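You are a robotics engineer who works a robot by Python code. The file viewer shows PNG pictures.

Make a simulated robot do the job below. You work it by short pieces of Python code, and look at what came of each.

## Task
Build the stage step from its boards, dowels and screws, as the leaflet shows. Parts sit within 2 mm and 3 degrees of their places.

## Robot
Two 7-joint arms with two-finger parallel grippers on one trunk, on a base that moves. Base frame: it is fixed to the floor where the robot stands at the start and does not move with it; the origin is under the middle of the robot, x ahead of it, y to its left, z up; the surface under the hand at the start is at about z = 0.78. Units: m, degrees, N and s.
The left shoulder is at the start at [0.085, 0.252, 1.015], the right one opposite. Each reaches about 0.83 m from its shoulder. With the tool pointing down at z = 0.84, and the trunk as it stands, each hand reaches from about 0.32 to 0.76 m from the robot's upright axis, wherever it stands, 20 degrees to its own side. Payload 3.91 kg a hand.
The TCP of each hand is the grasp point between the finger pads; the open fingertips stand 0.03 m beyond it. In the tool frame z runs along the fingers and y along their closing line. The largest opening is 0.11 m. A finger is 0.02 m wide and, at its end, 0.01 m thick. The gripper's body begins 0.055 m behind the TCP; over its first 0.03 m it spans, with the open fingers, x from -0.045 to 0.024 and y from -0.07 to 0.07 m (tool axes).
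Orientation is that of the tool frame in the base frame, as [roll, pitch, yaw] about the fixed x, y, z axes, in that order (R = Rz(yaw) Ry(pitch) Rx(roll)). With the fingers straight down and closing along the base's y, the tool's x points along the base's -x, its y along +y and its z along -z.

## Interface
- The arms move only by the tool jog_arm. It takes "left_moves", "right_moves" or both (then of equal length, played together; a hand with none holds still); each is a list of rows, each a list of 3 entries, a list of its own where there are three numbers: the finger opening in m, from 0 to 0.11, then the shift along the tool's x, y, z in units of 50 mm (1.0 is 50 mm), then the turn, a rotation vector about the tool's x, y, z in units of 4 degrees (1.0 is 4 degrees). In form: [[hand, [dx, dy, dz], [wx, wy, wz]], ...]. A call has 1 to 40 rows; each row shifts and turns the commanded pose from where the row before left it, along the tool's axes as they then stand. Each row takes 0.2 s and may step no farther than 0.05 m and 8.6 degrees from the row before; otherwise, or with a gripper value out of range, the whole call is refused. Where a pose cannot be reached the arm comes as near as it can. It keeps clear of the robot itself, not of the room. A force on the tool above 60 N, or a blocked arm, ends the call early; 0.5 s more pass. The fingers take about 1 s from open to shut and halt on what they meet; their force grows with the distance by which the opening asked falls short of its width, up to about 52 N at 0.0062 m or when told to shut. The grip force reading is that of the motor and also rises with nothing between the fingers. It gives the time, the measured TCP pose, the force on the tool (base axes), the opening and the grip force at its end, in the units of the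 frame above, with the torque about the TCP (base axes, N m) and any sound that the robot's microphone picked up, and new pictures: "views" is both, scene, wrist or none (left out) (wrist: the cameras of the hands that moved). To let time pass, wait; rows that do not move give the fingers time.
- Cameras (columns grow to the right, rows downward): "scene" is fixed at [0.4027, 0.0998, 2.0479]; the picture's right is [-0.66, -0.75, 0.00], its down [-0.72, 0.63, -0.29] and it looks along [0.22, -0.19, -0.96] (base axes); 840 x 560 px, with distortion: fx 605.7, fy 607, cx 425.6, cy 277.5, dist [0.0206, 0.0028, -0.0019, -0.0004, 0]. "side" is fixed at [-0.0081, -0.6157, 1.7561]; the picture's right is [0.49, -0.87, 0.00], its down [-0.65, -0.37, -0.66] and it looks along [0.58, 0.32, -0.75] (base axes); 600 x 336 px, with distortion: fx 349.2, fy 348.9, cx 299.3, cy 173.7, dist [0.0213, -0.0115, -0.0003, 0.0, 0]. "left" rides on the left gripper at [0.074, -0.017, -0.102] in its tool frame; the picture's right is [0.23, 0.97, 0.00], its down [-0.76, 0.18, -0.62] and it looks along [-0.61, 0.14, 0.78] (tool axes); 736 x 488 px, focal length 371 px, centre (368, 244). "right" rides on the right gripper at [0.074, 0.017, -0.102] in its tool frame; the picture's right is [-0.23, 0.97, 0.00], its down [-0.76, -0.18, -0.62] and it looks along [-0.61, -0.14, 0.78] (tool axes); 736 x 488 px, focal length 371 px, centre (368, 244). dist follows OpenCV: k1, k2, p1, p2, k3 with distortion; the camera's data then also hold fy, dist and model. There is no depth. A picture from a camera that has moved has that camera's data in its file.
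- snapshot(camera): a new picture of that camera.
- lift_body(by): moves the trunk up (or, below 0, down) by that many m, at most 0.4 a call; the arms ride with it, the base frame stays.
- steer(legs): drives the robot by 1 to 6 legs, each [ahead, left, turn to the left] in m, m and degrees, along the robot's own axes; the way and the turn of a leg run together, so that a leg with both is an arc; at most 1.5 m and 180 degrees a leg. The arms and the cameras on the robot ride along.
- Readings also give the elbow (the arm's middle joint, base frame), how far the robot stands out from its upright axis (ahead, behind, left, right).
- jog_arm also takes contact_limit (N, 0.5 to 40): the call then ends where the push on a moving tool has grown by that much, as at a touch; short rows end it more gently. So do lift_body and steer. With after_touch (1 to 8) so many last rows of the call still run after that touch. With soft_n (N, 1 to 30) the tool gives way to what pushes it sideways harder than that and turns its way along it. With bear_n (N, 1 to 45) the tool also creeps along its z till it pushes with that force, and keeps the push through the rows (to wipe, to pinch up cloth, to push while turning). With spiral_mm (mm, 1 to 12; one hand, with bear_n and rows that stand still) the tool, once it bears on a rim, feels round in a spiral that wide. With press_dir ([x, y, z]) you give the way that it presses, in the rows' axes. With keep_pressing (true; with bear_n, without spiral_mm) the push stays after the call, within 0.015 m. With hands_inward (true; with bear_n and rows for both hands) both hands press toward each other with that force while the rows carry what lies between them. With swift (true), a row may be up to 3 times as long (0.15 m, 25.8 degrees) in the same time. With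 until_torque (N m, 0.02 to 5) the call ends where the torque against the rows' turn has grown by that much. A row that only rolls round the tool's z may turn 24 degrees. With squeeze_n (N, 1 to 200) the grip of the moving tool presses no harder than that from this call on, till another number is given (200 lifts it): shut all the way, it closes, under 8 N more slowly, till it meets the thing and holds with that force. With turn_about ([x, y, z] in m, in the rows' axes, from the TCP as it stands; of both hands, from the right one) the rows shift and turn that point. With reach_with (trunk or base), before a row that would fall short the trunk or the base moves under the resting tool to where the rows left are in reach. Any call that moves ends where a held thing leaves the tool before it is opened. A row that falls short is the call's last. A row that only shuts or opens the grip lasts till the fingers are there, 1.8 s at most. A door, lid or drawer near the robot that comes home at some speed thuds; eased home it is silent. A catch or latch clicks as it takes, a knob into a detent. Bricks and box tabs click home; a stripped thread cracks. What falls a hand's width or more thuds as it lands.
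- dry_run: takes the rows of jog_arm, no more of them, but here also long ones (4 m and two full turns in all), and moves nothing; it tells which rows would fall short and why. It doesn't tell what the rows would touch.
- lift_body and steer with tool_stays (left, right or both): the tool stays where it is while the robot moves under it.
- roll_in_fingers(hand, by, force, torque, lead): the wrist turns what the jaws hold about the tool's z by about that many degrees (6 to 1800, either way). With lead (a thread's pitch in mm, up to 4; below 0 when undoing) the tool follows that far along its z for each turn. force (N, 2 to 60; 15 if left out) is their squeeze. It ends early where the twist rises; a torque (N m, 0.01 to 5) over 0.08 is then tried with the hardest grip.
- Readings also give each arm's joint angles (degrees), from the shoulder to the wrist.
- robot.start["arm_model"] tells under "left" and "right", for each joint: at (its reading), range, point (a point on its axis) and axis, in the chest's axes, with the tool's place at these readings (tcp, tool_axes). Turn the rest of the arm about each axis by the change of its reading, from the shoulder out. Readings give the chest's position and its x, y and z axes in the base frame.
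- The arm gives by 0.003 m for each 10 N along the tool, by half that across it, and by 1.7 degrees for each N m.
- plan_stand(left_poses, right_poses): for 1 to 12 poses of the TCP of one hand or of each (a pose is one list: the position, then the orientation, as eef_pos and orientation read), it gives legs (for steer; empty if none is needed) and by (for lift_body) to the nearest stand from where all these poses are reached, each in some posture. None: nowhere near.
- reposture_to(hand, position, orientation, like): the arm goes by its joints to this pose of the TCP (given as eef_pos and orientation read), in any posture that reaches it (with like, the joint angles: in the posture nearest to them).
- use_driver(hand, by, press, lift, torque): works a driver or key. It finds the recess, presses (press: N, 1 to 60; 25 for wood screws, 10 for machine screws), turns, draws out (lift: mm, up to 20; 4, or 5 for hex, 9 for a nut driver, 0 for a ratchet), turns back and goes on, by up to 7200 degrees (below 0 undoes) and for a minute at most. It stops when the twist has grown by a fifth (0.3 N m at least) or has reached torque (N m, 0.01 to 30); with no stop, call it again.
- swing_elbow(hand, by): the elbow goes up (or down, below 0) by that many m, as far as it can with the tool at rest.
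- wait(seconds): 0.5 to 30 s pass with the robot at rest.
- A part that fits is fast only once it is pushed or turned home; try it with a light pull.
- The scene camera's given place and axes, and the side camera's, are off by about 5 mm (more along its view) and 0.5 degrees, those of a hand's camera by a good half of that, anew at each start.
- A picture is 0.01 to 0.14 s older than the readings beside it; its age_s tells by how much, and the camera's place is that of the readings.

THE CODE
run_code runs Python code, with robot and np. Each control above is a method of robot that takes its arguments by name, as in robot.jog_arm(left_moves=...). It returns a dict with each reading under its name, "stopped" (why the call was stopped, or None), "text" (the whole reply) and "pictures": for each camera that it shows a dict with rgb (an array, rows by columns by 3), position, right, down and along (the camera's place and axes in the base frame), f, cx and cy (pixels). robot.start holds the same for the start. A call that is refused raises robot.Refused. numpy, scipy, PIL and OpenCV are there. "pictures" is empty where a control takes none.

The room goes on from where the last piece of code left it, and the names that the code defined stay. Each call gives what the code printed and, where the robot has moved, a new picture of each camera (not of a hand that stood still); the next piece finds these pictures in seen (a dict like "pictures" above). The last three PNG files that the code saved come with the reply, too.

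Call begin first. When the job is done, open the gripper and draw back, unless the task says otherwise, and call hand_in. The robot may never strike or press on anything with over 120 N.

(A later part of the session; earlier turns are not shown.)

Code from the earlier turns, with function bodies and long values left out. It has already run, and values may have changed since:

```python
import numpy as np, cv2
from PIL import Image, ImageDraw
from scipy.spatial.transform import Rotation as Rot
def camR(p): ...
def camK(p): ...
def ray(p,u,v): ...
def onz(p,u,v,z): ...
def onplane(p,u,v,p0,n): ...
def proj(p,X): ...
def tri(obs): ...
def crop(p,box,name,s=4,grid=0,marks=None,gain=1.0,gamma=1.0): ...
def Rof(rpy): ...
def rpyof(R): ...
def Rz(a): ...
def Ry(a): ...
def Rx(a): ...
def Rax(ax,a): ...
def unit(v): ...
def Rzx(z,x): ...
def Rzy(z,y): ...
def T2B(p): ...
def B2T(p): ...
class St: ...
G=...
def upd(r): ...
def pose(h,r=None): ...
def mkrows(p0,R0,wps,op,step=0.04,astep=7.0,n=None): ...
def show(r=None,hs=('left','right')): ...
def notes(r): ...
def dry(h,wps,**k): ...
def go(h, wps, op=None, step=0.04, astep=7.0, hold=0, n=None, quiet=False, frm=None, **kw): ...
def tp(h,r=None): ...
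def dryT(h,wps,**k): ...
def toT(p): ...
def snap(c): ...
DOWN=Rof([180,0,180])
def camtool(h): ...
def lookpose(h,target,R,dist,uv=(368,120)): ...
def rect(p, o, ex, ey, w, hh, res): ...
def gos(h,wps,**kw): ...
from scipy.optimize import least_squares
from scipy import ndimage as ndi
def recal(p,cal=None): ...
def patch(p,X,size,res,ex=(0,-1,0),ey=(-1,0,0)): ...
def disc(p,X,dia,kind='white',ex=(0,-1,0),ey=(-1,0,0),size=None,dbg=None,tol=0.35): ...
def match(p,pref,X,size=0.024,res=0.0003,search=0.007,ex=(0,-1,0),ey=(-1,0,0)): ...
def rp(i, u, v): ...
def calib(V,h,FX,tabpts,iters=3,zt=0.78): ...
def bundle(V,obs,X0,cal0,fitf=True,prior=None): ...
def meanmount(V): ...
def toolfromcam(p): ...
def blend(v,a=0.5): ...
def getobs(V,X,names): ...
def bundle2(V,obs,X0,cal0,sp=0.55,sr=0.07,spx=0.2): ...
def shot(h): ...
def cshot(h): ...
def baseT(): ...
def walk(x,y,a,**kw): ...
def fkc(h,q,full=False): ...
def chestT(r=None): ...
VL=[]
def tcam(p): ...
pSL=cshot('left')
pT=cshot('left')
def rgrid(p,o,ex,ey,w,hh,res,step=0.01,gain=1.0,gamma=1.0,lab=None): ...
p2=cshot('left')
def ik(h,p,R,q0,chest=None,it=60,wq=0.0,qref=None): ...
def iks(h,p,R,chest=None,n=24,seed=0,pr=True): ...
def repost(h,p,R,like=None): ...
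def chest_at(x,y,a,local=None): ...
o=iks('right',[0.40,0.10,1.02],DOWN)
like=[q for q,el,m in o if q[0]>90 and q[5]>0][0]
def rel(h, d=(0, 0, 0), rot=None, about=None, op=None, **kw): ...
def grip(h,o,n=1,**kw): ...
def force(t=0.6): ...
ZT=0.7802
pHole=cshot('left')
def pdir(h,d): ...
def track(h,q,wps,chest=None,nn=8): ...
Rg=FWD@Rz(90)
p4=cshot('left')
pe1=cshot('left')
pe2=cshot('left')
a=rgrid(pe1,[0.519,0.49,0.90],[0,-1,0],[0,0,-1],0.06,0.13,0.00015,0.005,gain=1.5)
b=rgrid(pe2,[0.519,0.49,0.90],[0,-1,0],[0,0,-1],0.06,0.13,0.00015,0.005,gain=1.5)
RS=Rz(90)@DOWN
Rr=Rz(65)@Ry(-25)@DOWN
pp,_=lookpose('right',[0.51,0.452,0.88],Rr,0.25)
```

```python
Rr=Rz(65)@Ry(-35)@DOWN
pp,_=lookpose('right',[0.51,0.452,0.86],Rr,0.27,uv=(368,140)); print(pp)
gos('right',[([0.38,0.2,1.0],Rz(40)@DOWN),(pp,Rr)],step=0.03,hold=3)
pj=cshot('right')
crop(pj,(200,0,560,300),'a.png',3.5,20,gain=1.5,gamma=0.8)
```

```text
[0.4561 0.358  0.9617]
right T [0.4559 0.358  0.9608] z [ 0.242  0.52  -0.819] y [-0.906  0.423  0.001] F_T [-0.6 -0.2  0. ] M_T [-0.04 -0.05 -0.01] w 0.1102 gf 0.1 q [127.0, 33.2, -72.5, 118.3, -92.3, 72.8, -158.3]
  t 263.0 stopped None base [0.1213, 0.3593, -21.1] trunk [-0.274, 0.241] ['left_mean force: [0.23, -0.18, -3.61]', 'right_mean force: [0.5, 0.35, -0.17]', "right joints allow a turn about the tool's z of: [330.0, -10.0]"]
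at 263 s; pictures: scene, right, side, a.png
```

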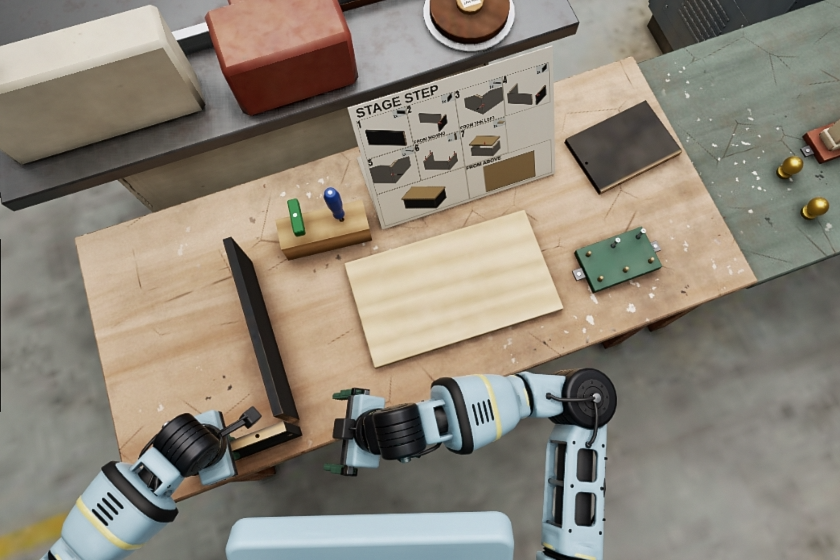

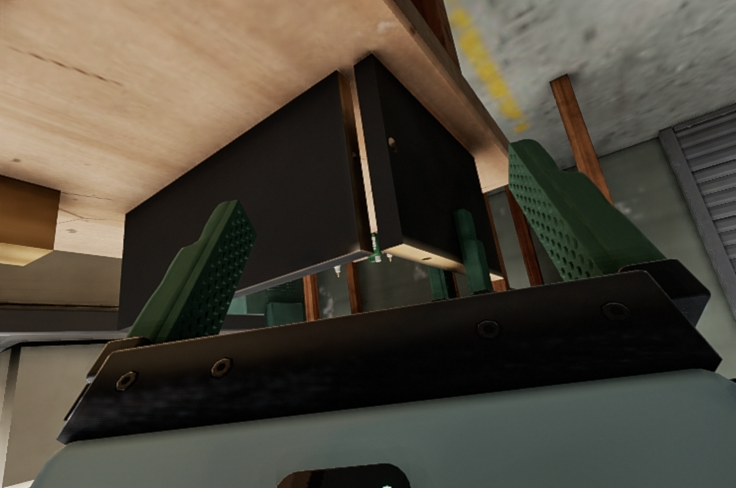

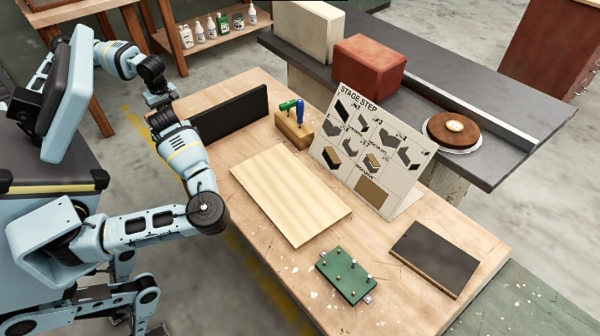

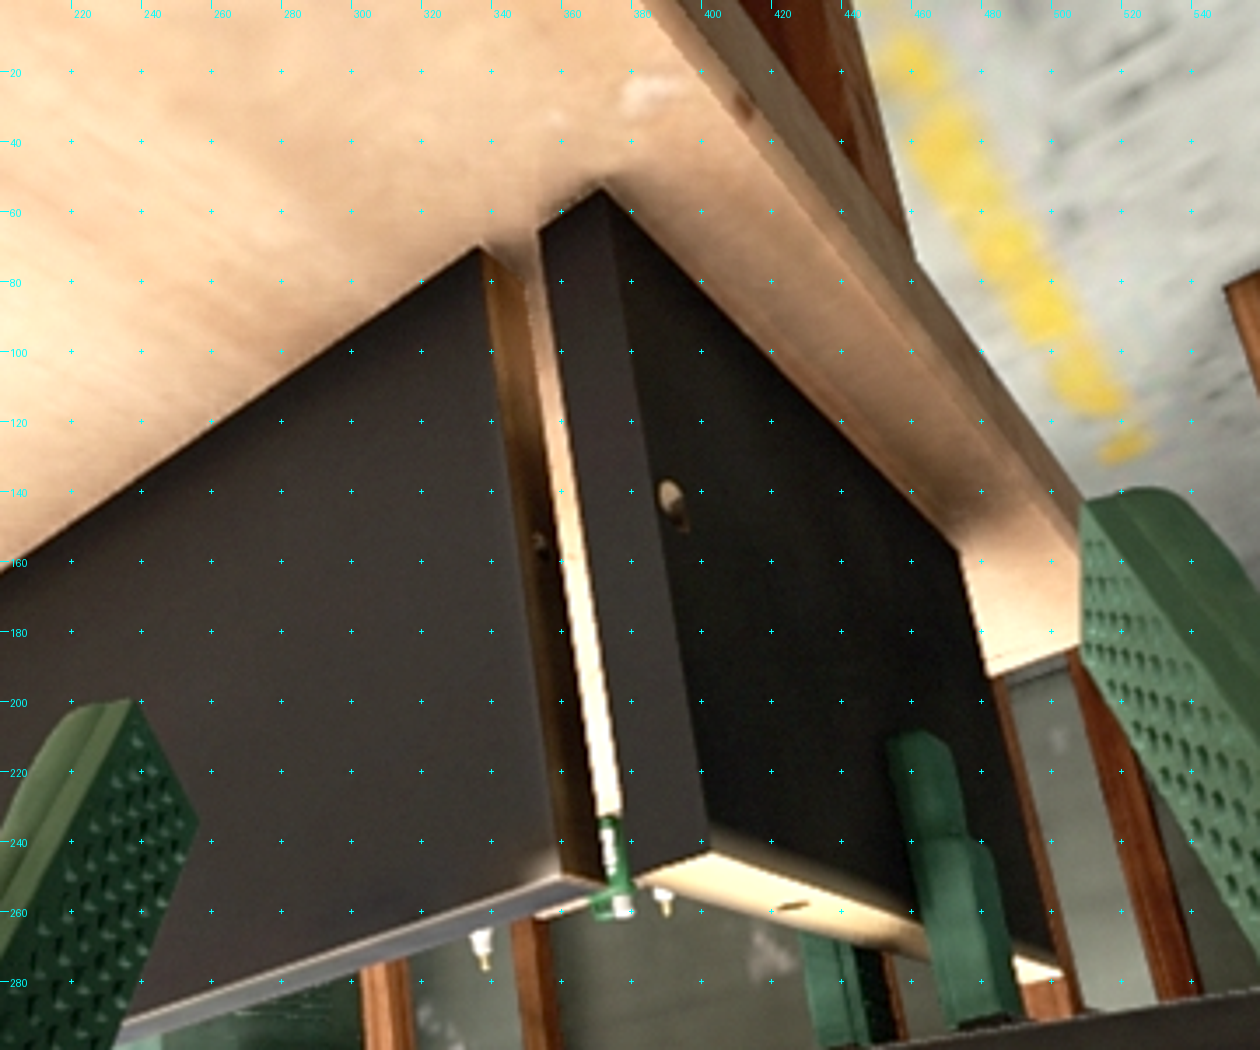

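```python
src10=r'''
import itertools
class Box:
    def __init__(s,dims,c,R): s.d=np.array(dims,float); s.c=np.array(c,float); s.R=np.array(R,float)
    def cp(s): return Box(s.d,s.c,s.R)
    def pt(s,l): return s.c+np.array(l,float)@s.R.T
    def yaw(s): return np.degrees(np.arctan2(s.R[1,0],s.R[0,0]))
    def __repr__(s): return 'Box d %s c %s rpy %s'%(s.d,s.c,rpyof(s.R).round(2))
    def hit(s,o,X,shr=0.0004):
        ol=(o-s.c)@s.R; d=(X-s.c)@s.R-ol; h=s.d/2-shr
        with np.errstate(divide='ignore',invalid='ignore'):
            t1=(-h-ol)/d; t2=(h-ol)/d
        tn=np.minimum(t1,t2).max(1); tf=np.maximum(t1,t2).min(1)
        return (tn<tf)&(tn<1)&(tf>0)
def handboxes(p):
    t,R=p['tool']; w=p.get('w',0.11); out=[Box([0.075,0.15,0.09],t+R@[-0.0105,0,-0.098],R)]
    for s in(-1,1): out.append(Box([0.026,0.02,0.094],t+R@[0,s*(w/2+0.008),-0.015],R))
    return out
def edgepts(b,p,occ=(),sp=0.004):
    L=[];D=[]
    for ax in range(3):
        o1,o2=[i for i in range(3) if i!=ax]
        n=max(3,int(b.d[ax]/sp)); ts=np.linspace(-.5,.5,n+2)[1:-1]
        for s1,s2 in itertools.product((-.5,.5),(-.5,.5)):
            l=np.zeros((n,3)); l[:,ax]=ts; l[:,o1]=s1; l[:,o2]=s2; L.append(l); D.append(np.tile(np.eye(3)[ax],(n,1)))
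    L=np.vstack(L);D=np.vstack(D); X=b.pt(L*b.d); o=np.array(p['position'])
    ok=~b.hit(o,X,0.0002)
    for q in occ: ok&=~q.hit(o,X,-0.0006)
    ok&=((X-o)@camR(p))[:,2]>0.03
    uv=proj(p,X); H,W=p['rgb'].shape[:2]; ok&=(uv[:,0]>6)&(uv[:,0]<W-7)&(uv[:,1]>6)&(uv[:,1]<H-7)
    return L[ok],D[ok]
def findedges(p,X,Dv,win,thr=0.035):
    if '_g' not in p: p['_g']=cv2.GaussianBlur((p['rgb'].astype(np.float32)/255)**1.0,(0,0),0.5)
    uv=proj(p,X); t=proj(p,X+Dv*1e-3)-uv; t/=np.linalg.norm(t,axis=1)[:,None]+1e-12; n=np.c_[-t[:,1],t[:,0]]
    s=np.arange(-win-1,win+1.01,0.25); prof=0
    for k in(-2,-1,0,1,2):
        Q=uv[:,None]+n[:,None]*s[None,:,None]+t[:,None]*k
        prof=prof+cv2.remap(p['_g'],Q[...,0].astype(np.float32),Q[...,1].astype(np.float32),cv2.INTER_CUBIC)/5
    g=np.linalg.norm(prof[:,4:]-prof[:,:-4],axis=2); sc=s[2:-2]; lev=prof.mean((1,2))
    gw=g*np.exp(-0.5*(sc/(win*0.9))**2)[None]
    i=np.argmax(gw[:,1:-1],1)+1; r=np.arange(len(i)); a,b,c=g[r,i-1],g[r,i],g[r,i+1]
    ok=(b>=a)&(b>=c)&(b>thr*(0.3+lev*2)); off=sc[i]+0.25*np.clip(.5*(a-c)/(a-2*b+c-1e-9),-1,1)
    return uv+n*off[:,None],n,ok
def fitbox(b,pics,free='xyY',occ=(),wins=(6,4,2.5,2),pr=True,own=True,sel=None):
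    b=b.cp()
    def mk(x):
        q=b.cp(); v=dict(zip(free,x))
        q.c=b.c+np.array([v.get(k,0) for k in 'xyz'])*1e-3
        q.R=Rot.from_rotvec(np.radians([v.get(k,0) for k in 'RPY'])).as_matrix()@b.R
        q.d=b.d+np.array([v.get(k,0) for k in 'abc'])*1e-3; return q
    for win in wins:
        M=[]
        for p in pics:
            L,D=edgepts(b,p,list(occ)+(handboxes(p) if own and 'tool' in p else []))
            if sel is not None and len(L): k=sel(b.pt(L*b.d)); L,D=L[k],D[k]
            if len(L)==0: continue
            e,n,ok=findedges(p,b.pt(L*b.d),D@b.R.T,win)
            if ok.sum(): M.append((p,L[ok],e[ok],n[ok]))
        def res(x):
            q=mk(x); return np.r_[np.concatenate([((proj(p,q.pt(L*q.d))-e)*n).sum(1) for p,L,e,n in M]),x*0.03]
        s=least_squares(res,np.zeros(len(free)),loss='cauchy',f_scale=max(0.4,win/6)); b=mk(s.x)
    r=s.fun[:-len(free)]; sd=np.sqrt(np.diag(np.linalg.inv(s.jac.T@s.jac)))*np.median(abs(r))*1.5
    if pr: print(b,'n',len(r),'med %.2f'%np.median(abs(r)),'inl %.2f'%(abs(r)<0.8).mean(),'sd',dict(zip(free,sd.round(2).tolist())))
    return b
def over(p,boxes,box=None,s=2,name='a.png',gain=1.4,gamma=0.8,pts=None):
    H,W=p['rgb'].shape[:2]; box=box or (0,0,W,min(H,400) if 'tool' in p else H)
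    im=crop(p,box,None,s,gain=gain,gamma=gamma); d=ImageDraw.Draw(im)
    for k,b in enumerate(boxes):
        L,D=edgepts(b,p,[q for q in boxes if q is not b]+(handboxes(p) if 'tool' in p else []),0.003)
        if len(L)==0: continue
        for u,v in proj(p,b.pt(L*b.d)):
            X=(u-box[0]+.5)*s;Y=(v-box[1]+.5)*s; d.ellipse([X-1,Y-1,X+.5,Y+.5],fill=[(255,0,0),(0,255,0),(0,200,255),(255,255,0)][k%4])
    if pts is not None:
        for u,v in proj(p,pts):
            X=(u-box[0]+.5)*s;Y=(v-box[1]+.5)*s; d.line([X-5,Y,X+5,Y],fill=(255,0,255)); d.line([X,Y-5,X,Y+5],fill=(255,0,255))
    if name: im.save(name)
    return im
def cshot(h):
    p=recal(shot(h)); p['w']=G.last[h+'_gripper_width']; return p
'''
open('h10.py','w').write(src10); exec(src10)
print(onz(pj,337,69.5,ZT),onz(pj,125,213,ZT))
a=onz(pj,337,69.5,ZT); b=onz(pj,125,213,ZT); yw=np.degrees(np.arctan2(*(b-a)[[1,0]])); print(yw,np.linalg.norm(b-a))
F=Box([0.36,0.018,0.15],a+Rz(yw)@[0.18,0.009,0.075],Rz(yw))
t,R=tp('left')
SL=Box([0.018,0.218,0.15],t+[0,0,-0.056],np.eye(3))
F=fitbox(F,[pj],'xyYa',occ=[SL])
SL=fitbox(SL,[pj],'xyzYRP',occ=[F],wins=(8,6,4,2.5,2))
over(pj,[F,SL],(100,20,560,340),3)
# board sizes from the earlier pictures
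b=fitbox(Box([0.15,0.2185,0.018],[0.4825,0.645,ZT+0.009],np.eye(3)),[p4,pe1,pe2],'xyzYabc')
b=fitbox(Box([0.15,0.2185,0.018],[0.903,0.527,ZT+0.009],np.eye(3)),[pSL,pT,pHole],'xyzYabc')
b=fitbox(Box([0.15,0.361,0.018],[0.6685,0.580,ZT+0.009],Rz(-2.85)),[recal(v) for v in VL]+[p2],'xyzYabc')
```

```text
[0.5262 0.4517 0.7802] [0.8894 0.4499 0.7802]
-0.2837747647899187 0.36323086575451374
Box d [0.3658 0.018  0.15  ] c [0.7096 0.4599 0.8552] rpy [ 0.    0.   -0.04] n 175 med 0.07 inl 0.95 sd {'x': 0.05, 'y': 0.01, 'Y': 0.01, 'a': 0.12}
Box d [0.018 0.218 0.15 ] c [0.5017 0.5597 0.8625] rpy [ 0.06  0.11 -0.06] n 184 med 0.11 inl 1.00 sd {'x': 0.06, 'y': 0.15, 'z': 0.08, 'Y': 0.02, 'R': 0.03, 'P': 0.02}
Box d [0.1536 0.2203 0.0151] c [0.4845 0.6452 0.7887] rpy [0.   0.   0.12] n 259 med 0.07 inl 0.93 sd {'x': 0.02, 'y': 0.02, 'z': 0.02, 'Y': 0.01, 'a': 0.03, 'b': 0.04, 'c': 0.05}
Box d [0.1519 0.2197 0.017 ] c [0.9039 0.5272 0.7889] rpy [0.   0.   0.02] n 395 med 0.08 inl 1.00 sd {'x': 0.03, 'y': 0.01, 'z': 0.03, 'Y': 0.01, 'a': 0.02, 'b': 0.03, 'c': 0.02}
Box d [0.1505 0.3617 0.0163] c [0.669  0.5803 0.7887] rpy [ 0.    0.   -2.87] n 1305 med 0.18 inl 0.98 sd {'x': 0.01, 'y': 0.03, 'z': 0.02, 'Y': 0.01, 'a': 0.03, 'b': 0.07, 'c': 0.03}
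at 263 s; pictures: a.png
```

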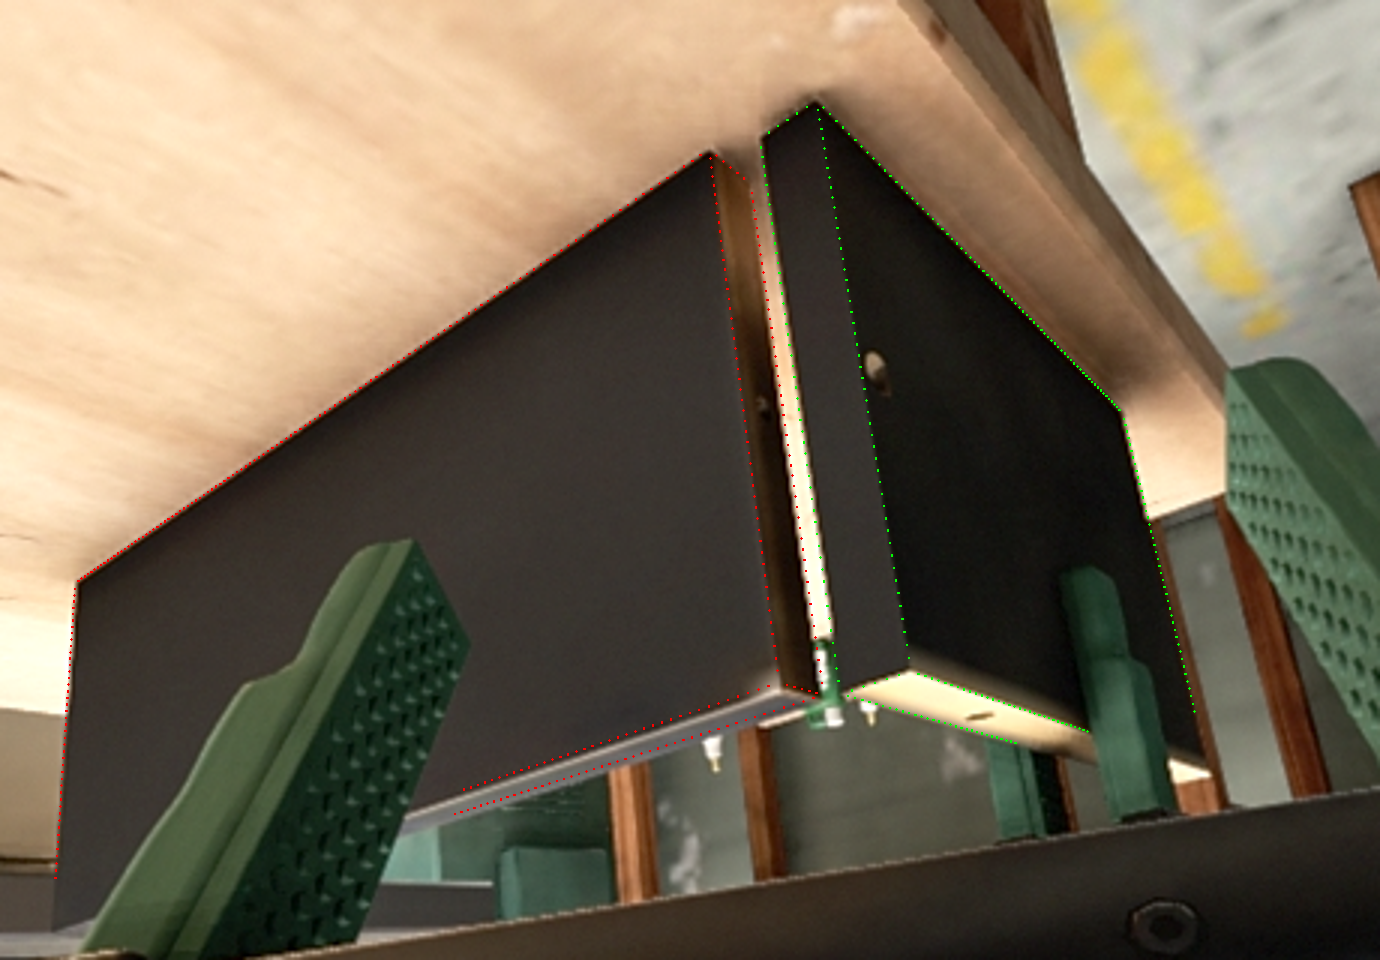

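```python
rel('left',[0.013,0,-0.005],step=0.004,hold=1)
Rr=Rz(5)@Ry(-45)@DOWN
gos('right',[([0.39,0.36,0.95],Rz(35)@Ry(-40)@DOWN),([0.42,0.425,0.89],Rr)],step=0.02,hold=3)
pj2=cshot('right'); print(pj2['position'])
TH=0.0172
F=Box([0.362,TH,0.151],[0.5267+0.181,0.4603,ZT+0.0755],np.eye(3)); SL=Box([TH,0.2197,0.151],SL.c+[0.013,0.001,-0.005],np.eye(3))
over(pj2,[F,SL],(200,0,560,300),3.5)
```

```text
left T [0.5138 0.5631 0.9128] z [-0.  0. -1.] y [-1.  0.  0.] F_T [-1.1 -0.3 -3. ] M_T [ 0.03 -0.01 -0.01] w 0.0176 gf 51.9 q [149.7, 37.6, -107.2, 99.8, 108.8, -85.2, 148.6]
  t 264.8 stopped None base [0.1213, 0.3593, -21.1] trunk [-0.274, 0.241] ["left joints allow a turn about the tool's z of: [320.0, -30.0]"]
right T [0.4197 0.4254 0.8901] z [ 0.704  0.061 -0.707] y [-0.085  0.996  0.001] F_T [-0.3  0.7 -0.3] M_T [-0.02 -0.02  0.02] w 0.1102 gf 0.1 q [132.4, 4.9, -93.4, 122.7, -127.1, 100.8, -69.5]
  t 267.5 stopped None base [0.1213, 0.3593, -21.1] trunk [-0.274, 0.241] ['left_mean force: [0.16, -0.24, -3.14]', 'right_mean force: [-0.01, 0.04, -0.2]', "right joints allow a turn about the tool's z of: [250.0, -120.0]"]
[0.2895 0.4297 0.911 ]
at 268 s; pictures: scene, right, left, side, a.png
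```

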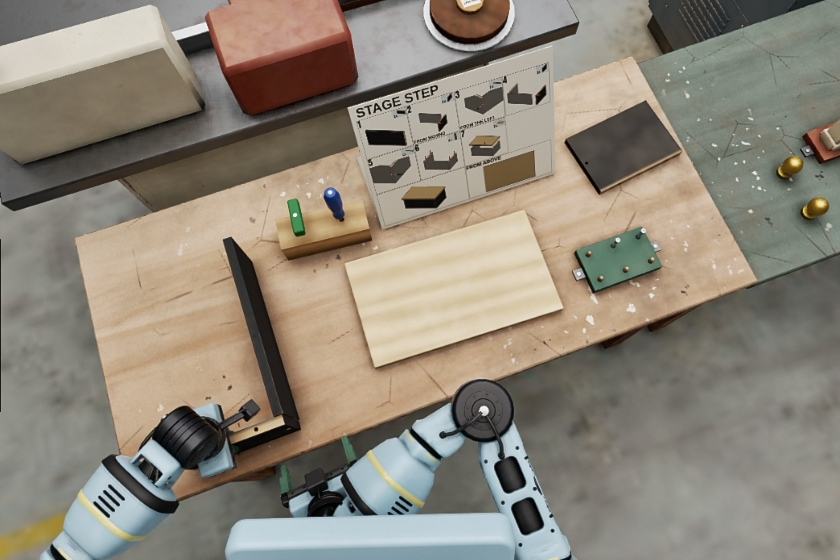

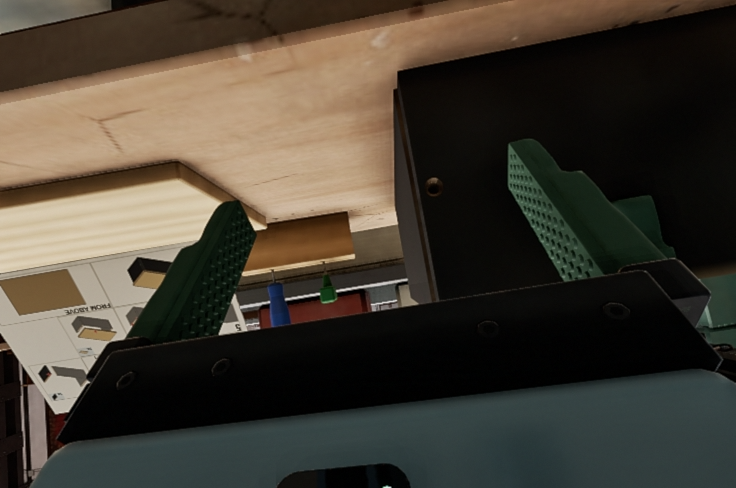

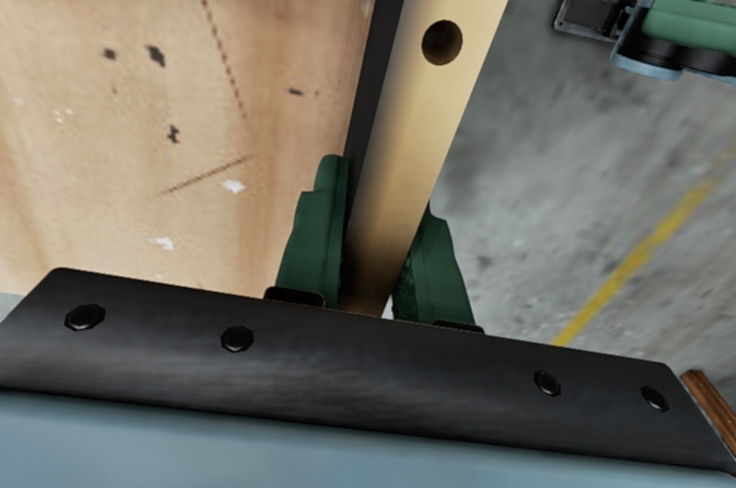

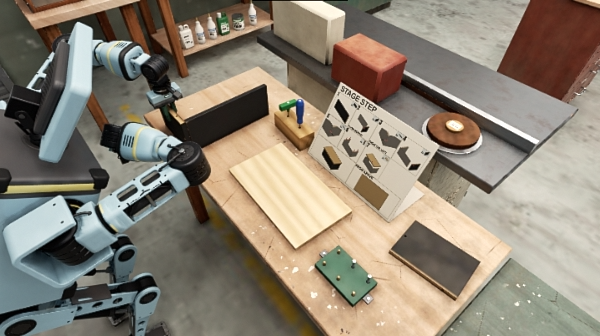

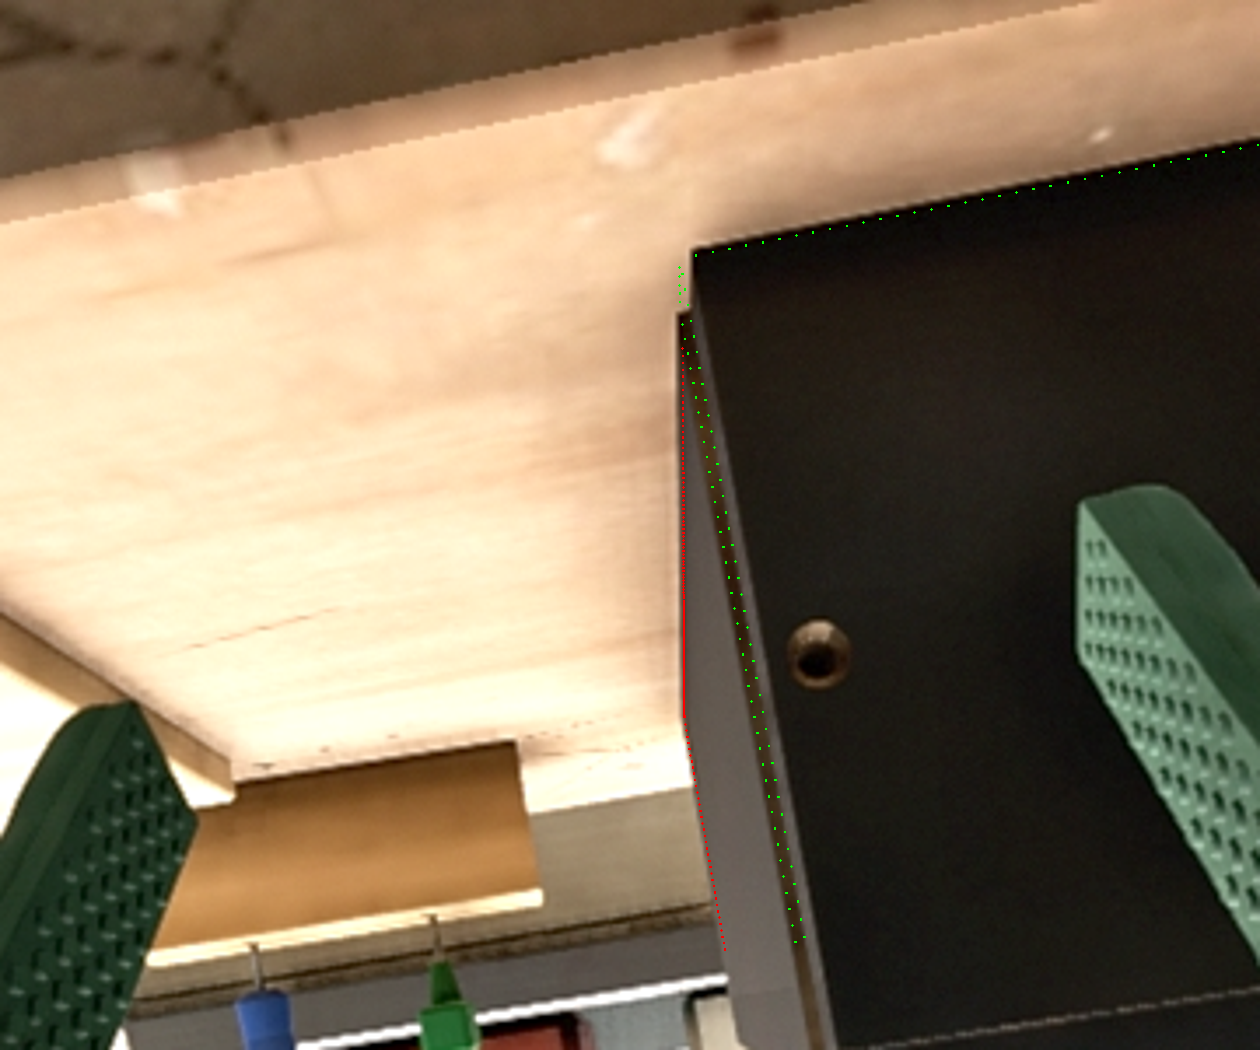

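```python
def prof(p,X0,e,L,along,W,res=0.0001):
    e=np.array(e,float); along=np.array(along,float)
    a=rect(p,np.array(X0)-e*L/2-along*W/2,e,along,L,W,res).astype(float).mean(0)
    return (np.arange(len(a))*res-L/2),a
import matplotlib; matplotlib.use('Agg'); import matplotlib.pyplot as plt
fig,ax=plt.subplots(2,1,figsize=(12,8))
for k,x in enumerate((0.5267,0.506)):
    for z in(0.80,0.83,0.89):
        s,a=prof(pj2,[x,0.455,z],[0,1,0],0.02,[0,0,1],0.02); ax[k].plot(s+0.455,a[:,0]-a[:,2],'--'); ax[k].plot(s+0.455,a[:,1])
    ax[k].set_ylim(-5,80); ax[k].grid()
plt.savefig('a.png',dpi=80); plt.close()
print(onplane(pj2,433.8,186.3,[0.506,0,0],[1,0,0]))
```

```text
Traceback (most recent call last):
  File "code42", line 6, in <module>
    import matplotlib; matplotlib.use('Agg'); import matplotlib.pyplot as plt
    ^^^^^^^^^^^^^^^^^
ModuleNotFoundError: No module named 'matplotlib'
at 268 s; pictures: none, as the robot has not moved
```

```python
def peaks(s,a,thr=0.15):
    g=np.linalg.norm(ndi.gaussian_filter1d(a,2,axis=0,order=1),axis=1)
    return [(round(float(s[i]),5),round(float(g[i]),2)) for i in range(3,len(g)-3) if g[i]>g[i-1] and g[i]>=g[i+1] and g[i]>thr]
for x in (0.5267,0.506):
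    for z in(0.80,0.83,0.89):
        s,a=prof(pj2,[x,0.455,z],[0,1,0],0.014,[0,0,1],0.02); print(x,z,peaks(s+0.455,a,0.4))
print(onplane(pj2,433.8,186.3,[0.506,0,0],[1,0,0]))
```

```text
0.5267 0.8 [(0.4483, 3.95), (0.4501, 1.97), (0.4531, 2.57), (0.4551, 4.14)]
0.5267 0.83 [(0.4502, 5.09), (0.453, 4.86), (0.4551, 5.65)]
0.5267 0.89 [(0.4502, 5.83), (0.453, 5.27), (0.455, 7.6), (0.4563, 0.43)]
0.506 0.8 [(0.4483, 5.38), (0.451, 1.74), (0.4529, 3.78)]
0.506 0.83 [(0.4484, 4.28), (0.451, 4.38), (0.4529, 5.86)]
0.506 0.89 [(0.4485, 6.13), (0.4509, 5.42), (0.4528, 8.04), (0.454, 0.43)]
[0.506  0.462  0.8568]
at 268 s; pictures: none, as the robot has not moved
```

```python
TH=0.018
rel('left',[0.0,-0.0026,0],hold=1)
rel('left',[0.006,0,0],step=0.0007,contact_limit=1.8)
force()
pj3=cshot('right')
for x in (0.5267,0.509):
    for z in(0.83,0.89):
        s,a=prof(pj3,[x,0.455,z],[0,1,0],0.02,[0,0,1],0.02); print(x,z,peaks(s+0.455,a,0.4))
crop(pj3,(360,50,480,260),'a.png',5,20,gain=1.8,gamma=0.8)
```

```text
left T [0.514  0.5591 0.9133] z [-0.002  0.    -1.   ] y [-1.    -0.     0.002] F_T [ 0.3 -0.5 -4.3] M_T [-0.   -0.02  0.  ] w 0.0176 gf 51.6 q [148.9, 37.1, -107.0, 99.6, 108.4, -85.0, 148.9]
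  t 268.0 stopped None base [0.1213, 0.3593, -21.1] trunk [-0.274, 0.241] ["left joints allow a turn about the tool's z of: [320.0, -20.0]"]
left T [0.5167 0.5593 0.9128] z [ 0.002 -0.003 -1.   ] y [-1.     0.003 -0.002] F_T [-1.6 -0.1 -3.2] M_T [-0.05 -0.02 -0.14] w 0.0176 gf 52.0 q [148.7, 36.9, -106.9, 99.1, 108.3, -84.9, 148.4]
  t 269.5 stopped stopped in row 5 (left hand): the force on the tool changed by as much as was asked; the commanded pose now lies on the row's line, as far along as the tool got base [0.1213, 0.3593, -21.1] trunk [-0.274, 0.24] ["left joints allow a turn about the tool's z of: [320.0, -20.0]", "stopped in row 5 (left hand): the force on the tool changed by as much as was asked; the commanded pose now lies on the row's line, as far along as the tool got"]
left F [-1.3 -0.1 -3.6] M [-0.   -0.04 -0.14] right F [-0.1  0.2 -0.3] M [-0.01  0.02  0.03]
0.5267 0.83 [(0.4453, 0.5), (0.4495, 0.47), (0.4507, 5.67)]
0.5267 0.89 [(0.4496, 0.53), (0.4507, 7.29), (0.452, 0.49)]
0.509 0.83 [(0.4479, 0.57), (0.4491, 6.01)]
0.509 0.89 [(0.448, 0.54), (0.4491, 7.66), (0.4503, 0.5)]
at 270 s; pictures: scene, left, side, a.png
```

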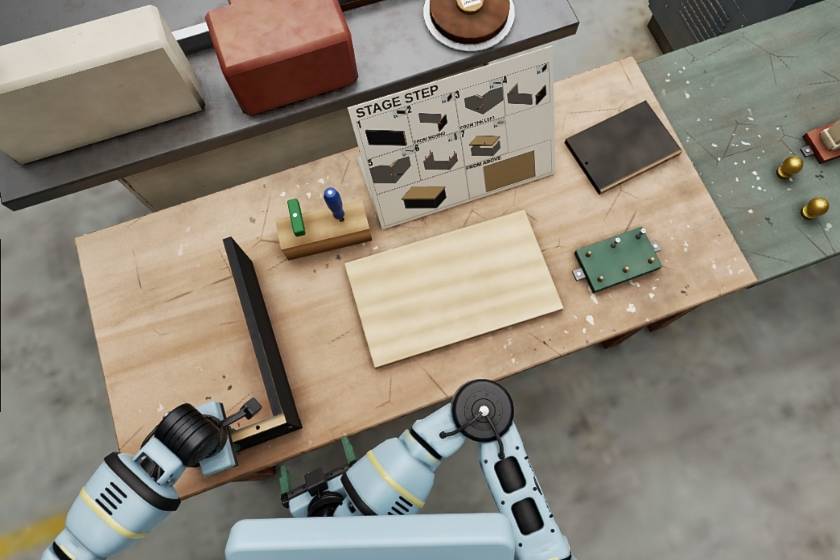

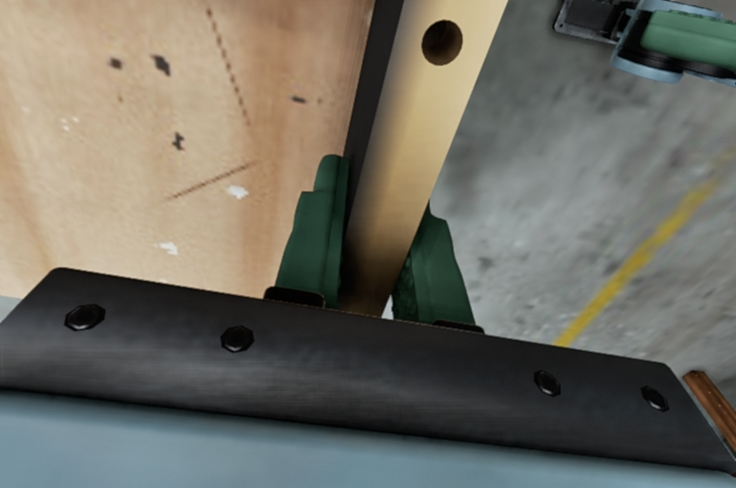

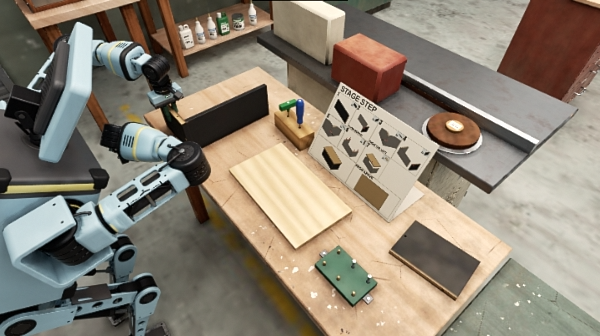

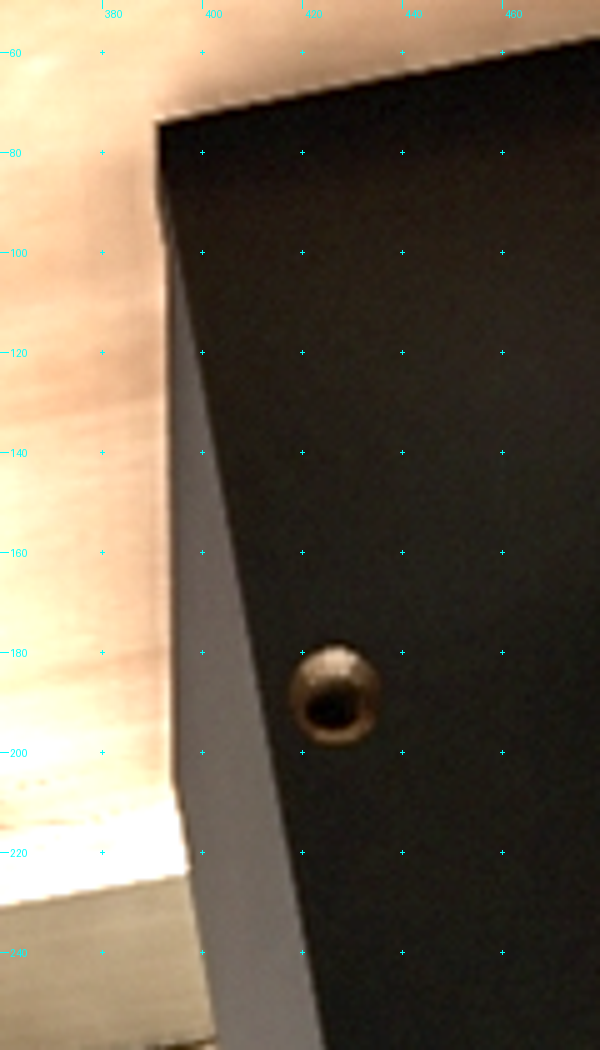

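```python
def chk1():
    p=cshot('right')
    for x in (0.5267,0.509):
        s,a=prof(p,[x,0.455,0.885],[0,1,0],0.02,[0,0,1],0.02); print(x,peaks(s+0.455,a,0.8))
    print('cam',p['position']); return p
rel('left',[0.0,0.0009,0],hold=2); chk1()
rel('left',[0,0,-0.005],step=0.0007,contact_limit=3.5); force()
pj4=chk1()
crop(pj4,(360,50,480,260),'a.png',5,20,gain=1.8,gamma=0.8)
```

```text
left T [0.5151 0.562  0.9132] z [-0.    -0.003 -1.   ] y [-1. -0.  0.] F_T [ 0.4 -0.1 -3.9] M_T [-0.02  0.02  0.  ] w 0.0176 gf 51.7 q [148.7, 37.2, -107.0, 99.3, 108.3, -85.0, 148.6]
  t 270.8 stopped None base [0.1213, 0.3593, -21.1] trunk [-0.274, 0.24] ['left_mean force: [-0.33, 0.24, -3.7]', 'right_mean force: [-0.19, -0.06, 0.31]', "left joints allow a turn about the tool's z of: [320.0, -20.0]"]
0.5267 [(0.4498, 1.31), (0.4507, 1.98), (0.4523, 7.35)]
0.509 [(0.4482, 1.36), (0.4491, 2.07), (0.4506, 7.72)]
cam [0.2894 0.4295 0.9111]
left T [0.5151 0.5619 0.9132] z [-0.    -0.003 -1.   ] y [-1. -0.  0.] F_T [-0.5  0.2 -3.1] M_T [-0.07 -0.03  0.  ] w 0.0176 gf 52.0 q [148.6, 37.2, -106.9, 99.2, 108.3, -85.0, 148.6]
  t 272.4 stopped stopped in row 6 (left hand): the force on the tool changed by as much as was asked; the commanded pose now lies on the row's line, as far along as the tool got base [0.1213, 0.3593, -21.1] trunk [-0.274, 0.24] ["left joints allow a turn about the tool's z of: [320.0, -20.0]", "stopped in row 6 (left hand): the force on the tool changed by as much as was asked; the commanded pose now lies on the row's line, as far along as the tool got"]
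left F [-0.3  0.  -2.5] M [-0.04 -0.   -0.03] right F [ 0.  -0.2 -0.1] M [-0.03 -0.   -0.01]
0.5267 [(0.4509, 0.9), (0.4522, 7.51)]
0.509 [(0.4492, 0.91), (0.4505, 7.85)]
cam [0.2894 0.4295 0.9111]
at 273 s; pictures: scene, side, a.png
```

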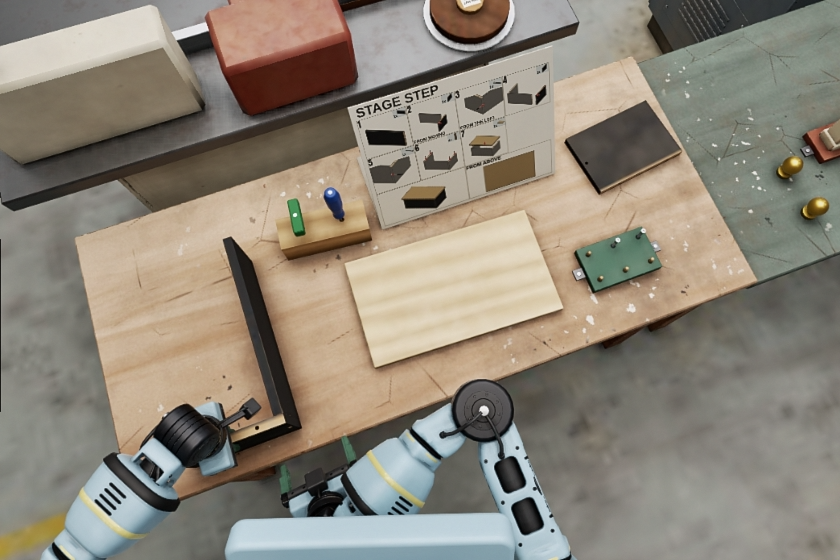

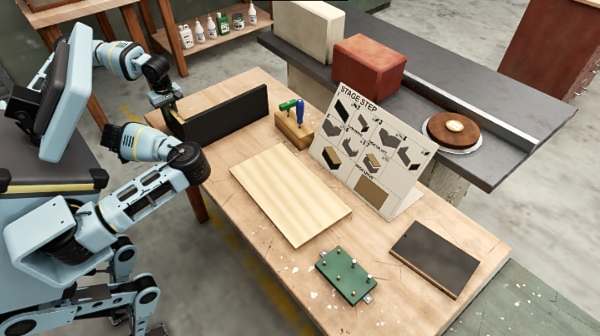

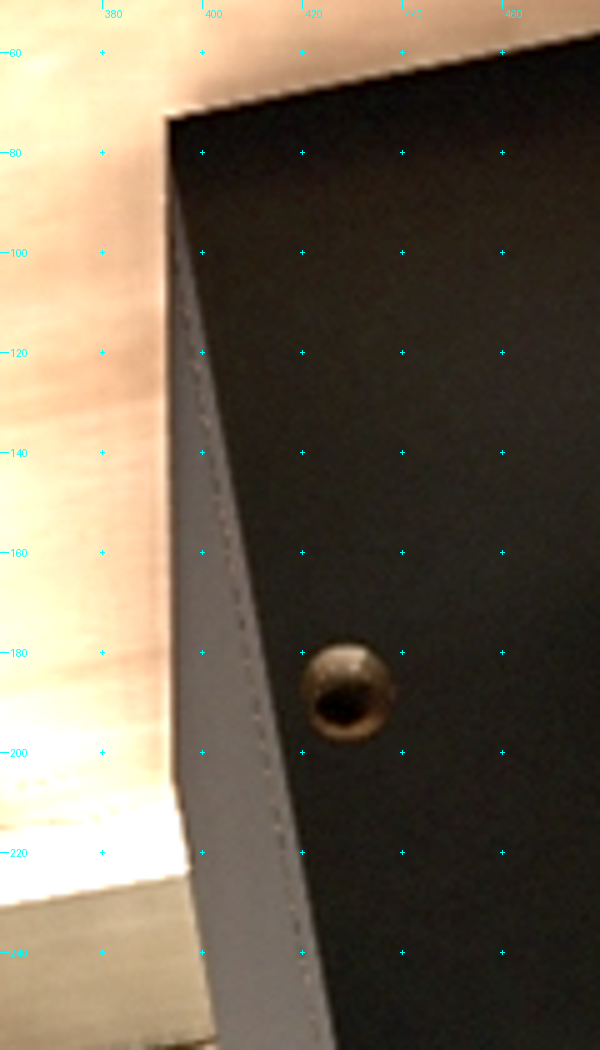

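```python
rel('left',[0.0005,0,-0.0008],hold=2); force(); chk1()
grip('left',0.022,n=3); chk1()
grip('left',0.05,n=2)
rel('left',[0,0,0.08],step=0.02,hold=1)
pj4=chk1()
crop(pj4,(360,50,480,260),'a.png',5,20,gain=1.8,gamma=0.8)
```

```text
left T [0.5154 0.5618 0.9132] z [-0.    -0.003 -1.   ] y [-1.     0.003 -0.   ] F_T [-2.2  1.5 -2.6] M_T [-0.01 -0.05 -0.17] w 0.0176 gf 51.9 q [148.5, 37.1, -106.8, 99.1, 108.2, -85.0, 148.3]
  t 274.2 stopped None base [0.1213, 0.3593, -21.1] trunk [-0.274, 0.24] ['left_mean force: [-0.37, 0.3, -2.6]', 'right_mean force: [-0.01, -0.1, -0.2]', "left joints allow a turn about the tool's z of: [320.0, -20.0]"]
left F [-2.4  0.8 -0.6] M [-0.05  0.02 -0.14] right F [-0.1  0.2  0.4] M [0.01 0.01 0.02]
0.5267 [(0.4494, 0.95), (0.4504, 1.1), (0.4519, 7.27)]
0.509 [(0.4479, 0.94), (0.4488, 1.13), (0.4502, 7.71)]
cam [0.2891 0.4295 0.9111]
left T [0.5156 0.5618 0.9133] z [-0.    -0.003 -1.   ] y [-1.     0.005 -0.   ] F_T [-0.7 -0.7  0. ] M_T [-0.02 -0.01  0.01] w 0.0217 gf 0.1 q [148.5, 37.1, -106.8, 99.1, 108.2, -85.0, 148.3]
  t 275.9 stopped None base [0.1213, 0.3593, -21.1] trunk [-0.274, 0.24] ['left_mean force: [-0.18, 0.17, -0.73]', 'right_mean force: [-0.11, 0.3, -0.05]', "left joints allow a turn about the tool's z of: [320.0, -20.0]"]
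0.5267 [(0.4494, 0.82), (0.4504, 0.96), (0.452, 7.56)]
0.509 [(0.4479, 0.88), (0.4489, 1.04), (0.4503, 7.95)]
cam [0.2893 0.4294 0.9111]
left T [0.5156 0.5618 0.9132] z [-0.    -0.003 -1.   ] y [-1.     0.005 -0.   ] F_T [ 0.1  1.  -0.1] M_T [0.02 0.02 0.  ] w 0.0497 gf 0.1 q [148.5, 37.1, -106.8, 99.1, 108.2, -85.0, 148.3]
  t 276.9 stopped None base [0.1213, 0.3593, -21.1] trunk [-0.274, 0.24] ['left_mean force: [0.1, -0.02, 0.08]', 'right_mean force: [-0.24, 0.16, -0.21]', "left joints allow a turn about the tool's z of: [320.0, -20.0]"]
left T [0.5166 0.5608 0.9922] z [-0.    -0.003 -1.   ] y [-1.     0.005 -0.   ] F_T [-0.   0.4  0.5] M_T [ 0.01  0.   -0.03] w 0.0497 gf 0.1 q [155.2, 35.3, -103.4, 93.4, 114.6, -93.2, 145.7]
  t 278.2 stopped None base [0.1213, 0.3593, -21.1] trunk [-0.274, 0.24] ["left joints allow a turn about the tool's z of: [320.0, -30.0]"]
0.5267 [(0.4494, 0.86), (0.4504, 1.11), (0.4519, 7.93)]
0.509 [(0.4479, 0.92), (0.4489, 1.2), (0.4503, 8.37)]
cam [0.2893 0.4295 0.9112]
at 278 s; pictures: scene, left, side, a.png
```

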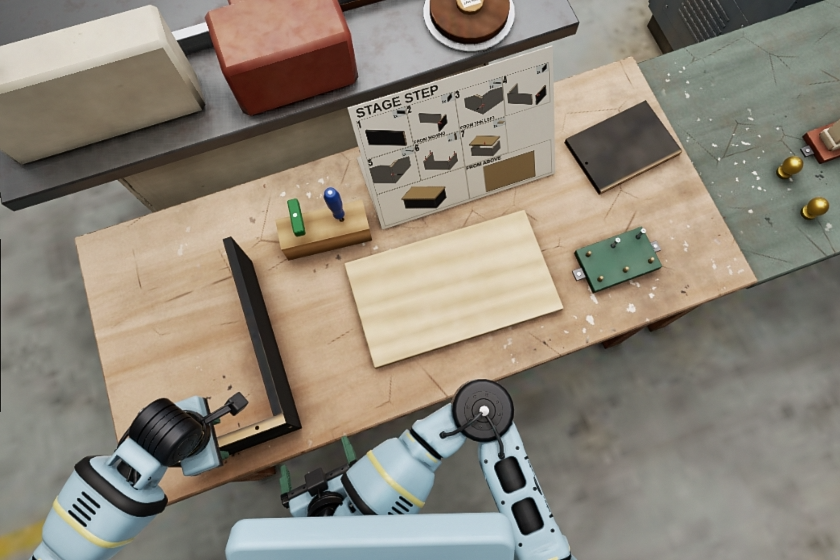

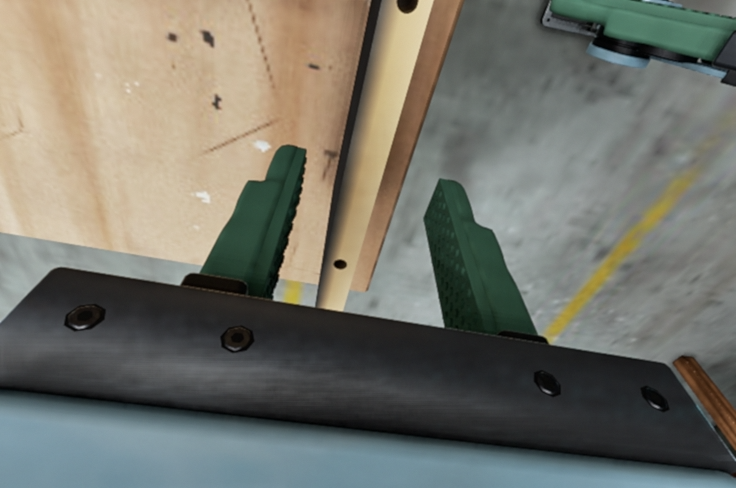

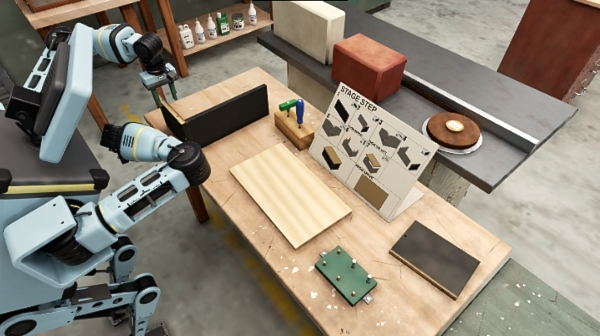

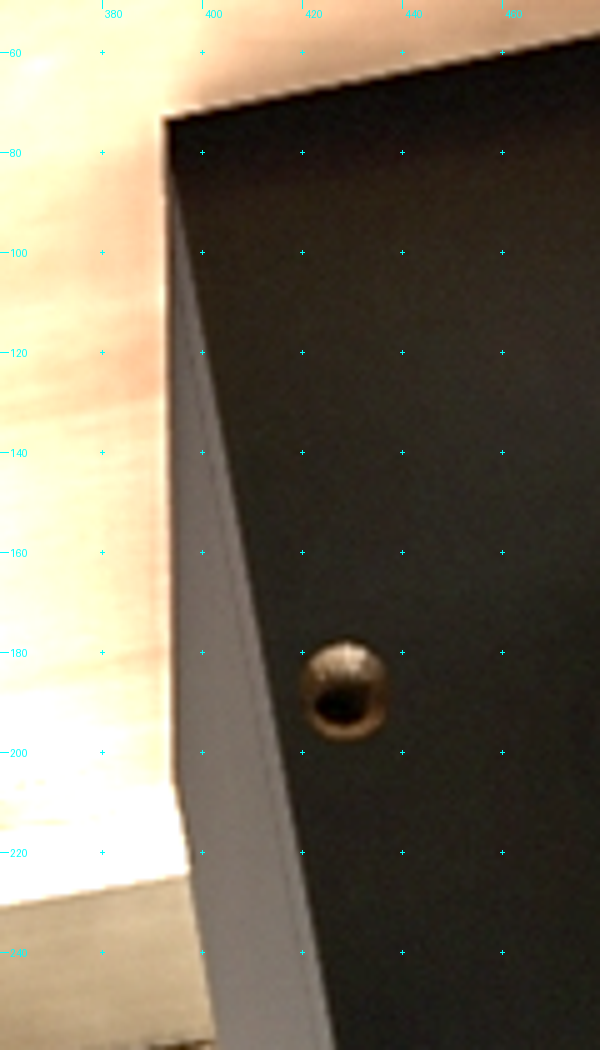

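```python
gos('left',[([0.50,0.60,1.04],Rz(60)@DOWN),([0.40,0.64,1.04],Rz(0)@DOWN)])
gos('right',[([0.37,0.36,0.92],Rz(10)@Ry(-40)@DOWN),([0.38,0.15,1.02],DOWN)])
o=iks('right',[0.38,0.15,1.02],DOWN)
like=[q for q,el,m in o if q[0]>90 and q[5]<0][0]
repost('right',[0.38,0.15,1.02],DOWN,like)
walk(0.0,-0.10,0)
S1=np.array([0.639,-0.3032,0.837]); S2=np.array([0.639,-0.363,0.837])
gos('right',[([0.62,-0.30,0.96],DOWN),(S1+[0,0,0.05],DOWN)],op=0.03,hold=3)
ps=cshot('right')
for s in (S1,S2): print(disc(ps,s,0.010))
crop(ps,(220,40,520,280),'a.png',4,20)
```

```text
left T [0.3999 0.6389 1.0377] z [ 0.005  0.    -1.   ] y [-0.005  1.    -0.   ] F_T [-0.2  0.6 -0.9] M_T [-0.01  0.01  0.06] w 0.0497 gf 0.1 q [155.4, 55.8, -87.0, 115.2, 118.2, -107.2, 64.7]
  t 281.5 stopped None base [0.1213, 0.3593, -21.1] trunk [-0.274, 0.24] ["left joints allow a turn about the tool's z of: [240.0, -110.0]"]
NOT RUN: right hand would fall short: row 1 (row 1: the arm would meet the robot's body; short by 0.012 m and 1.0 degrees; another posture of the arm reaches the last pose; with reach_with the robot looks for a place from which the rows are in reach)
Traceback (most recent call last):
  File "code47", line 3, in <module>
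    gos('right',[([0.37,0.36,0.92],Rz(10)@Ry(-40)@DOWN),([0.38,0.15,1.02],DOWN)])
    ~~~^^^^^^^^^^^^^^^^^^^^^^^^^^^^^^^^^^^^^^^^^^^^^^^^^^^^^^^^^^^^^^^^^^^^^^^^^^
  File "code6", line 5, in gos
    print('NOT RUN:',t); raise RuntimeError('reach')
                         ^^^^^^^^^^^^^^^^^^^^^^^^^^^
RuntimeError: reach
at 281 s; pictures: scene, left, side
```

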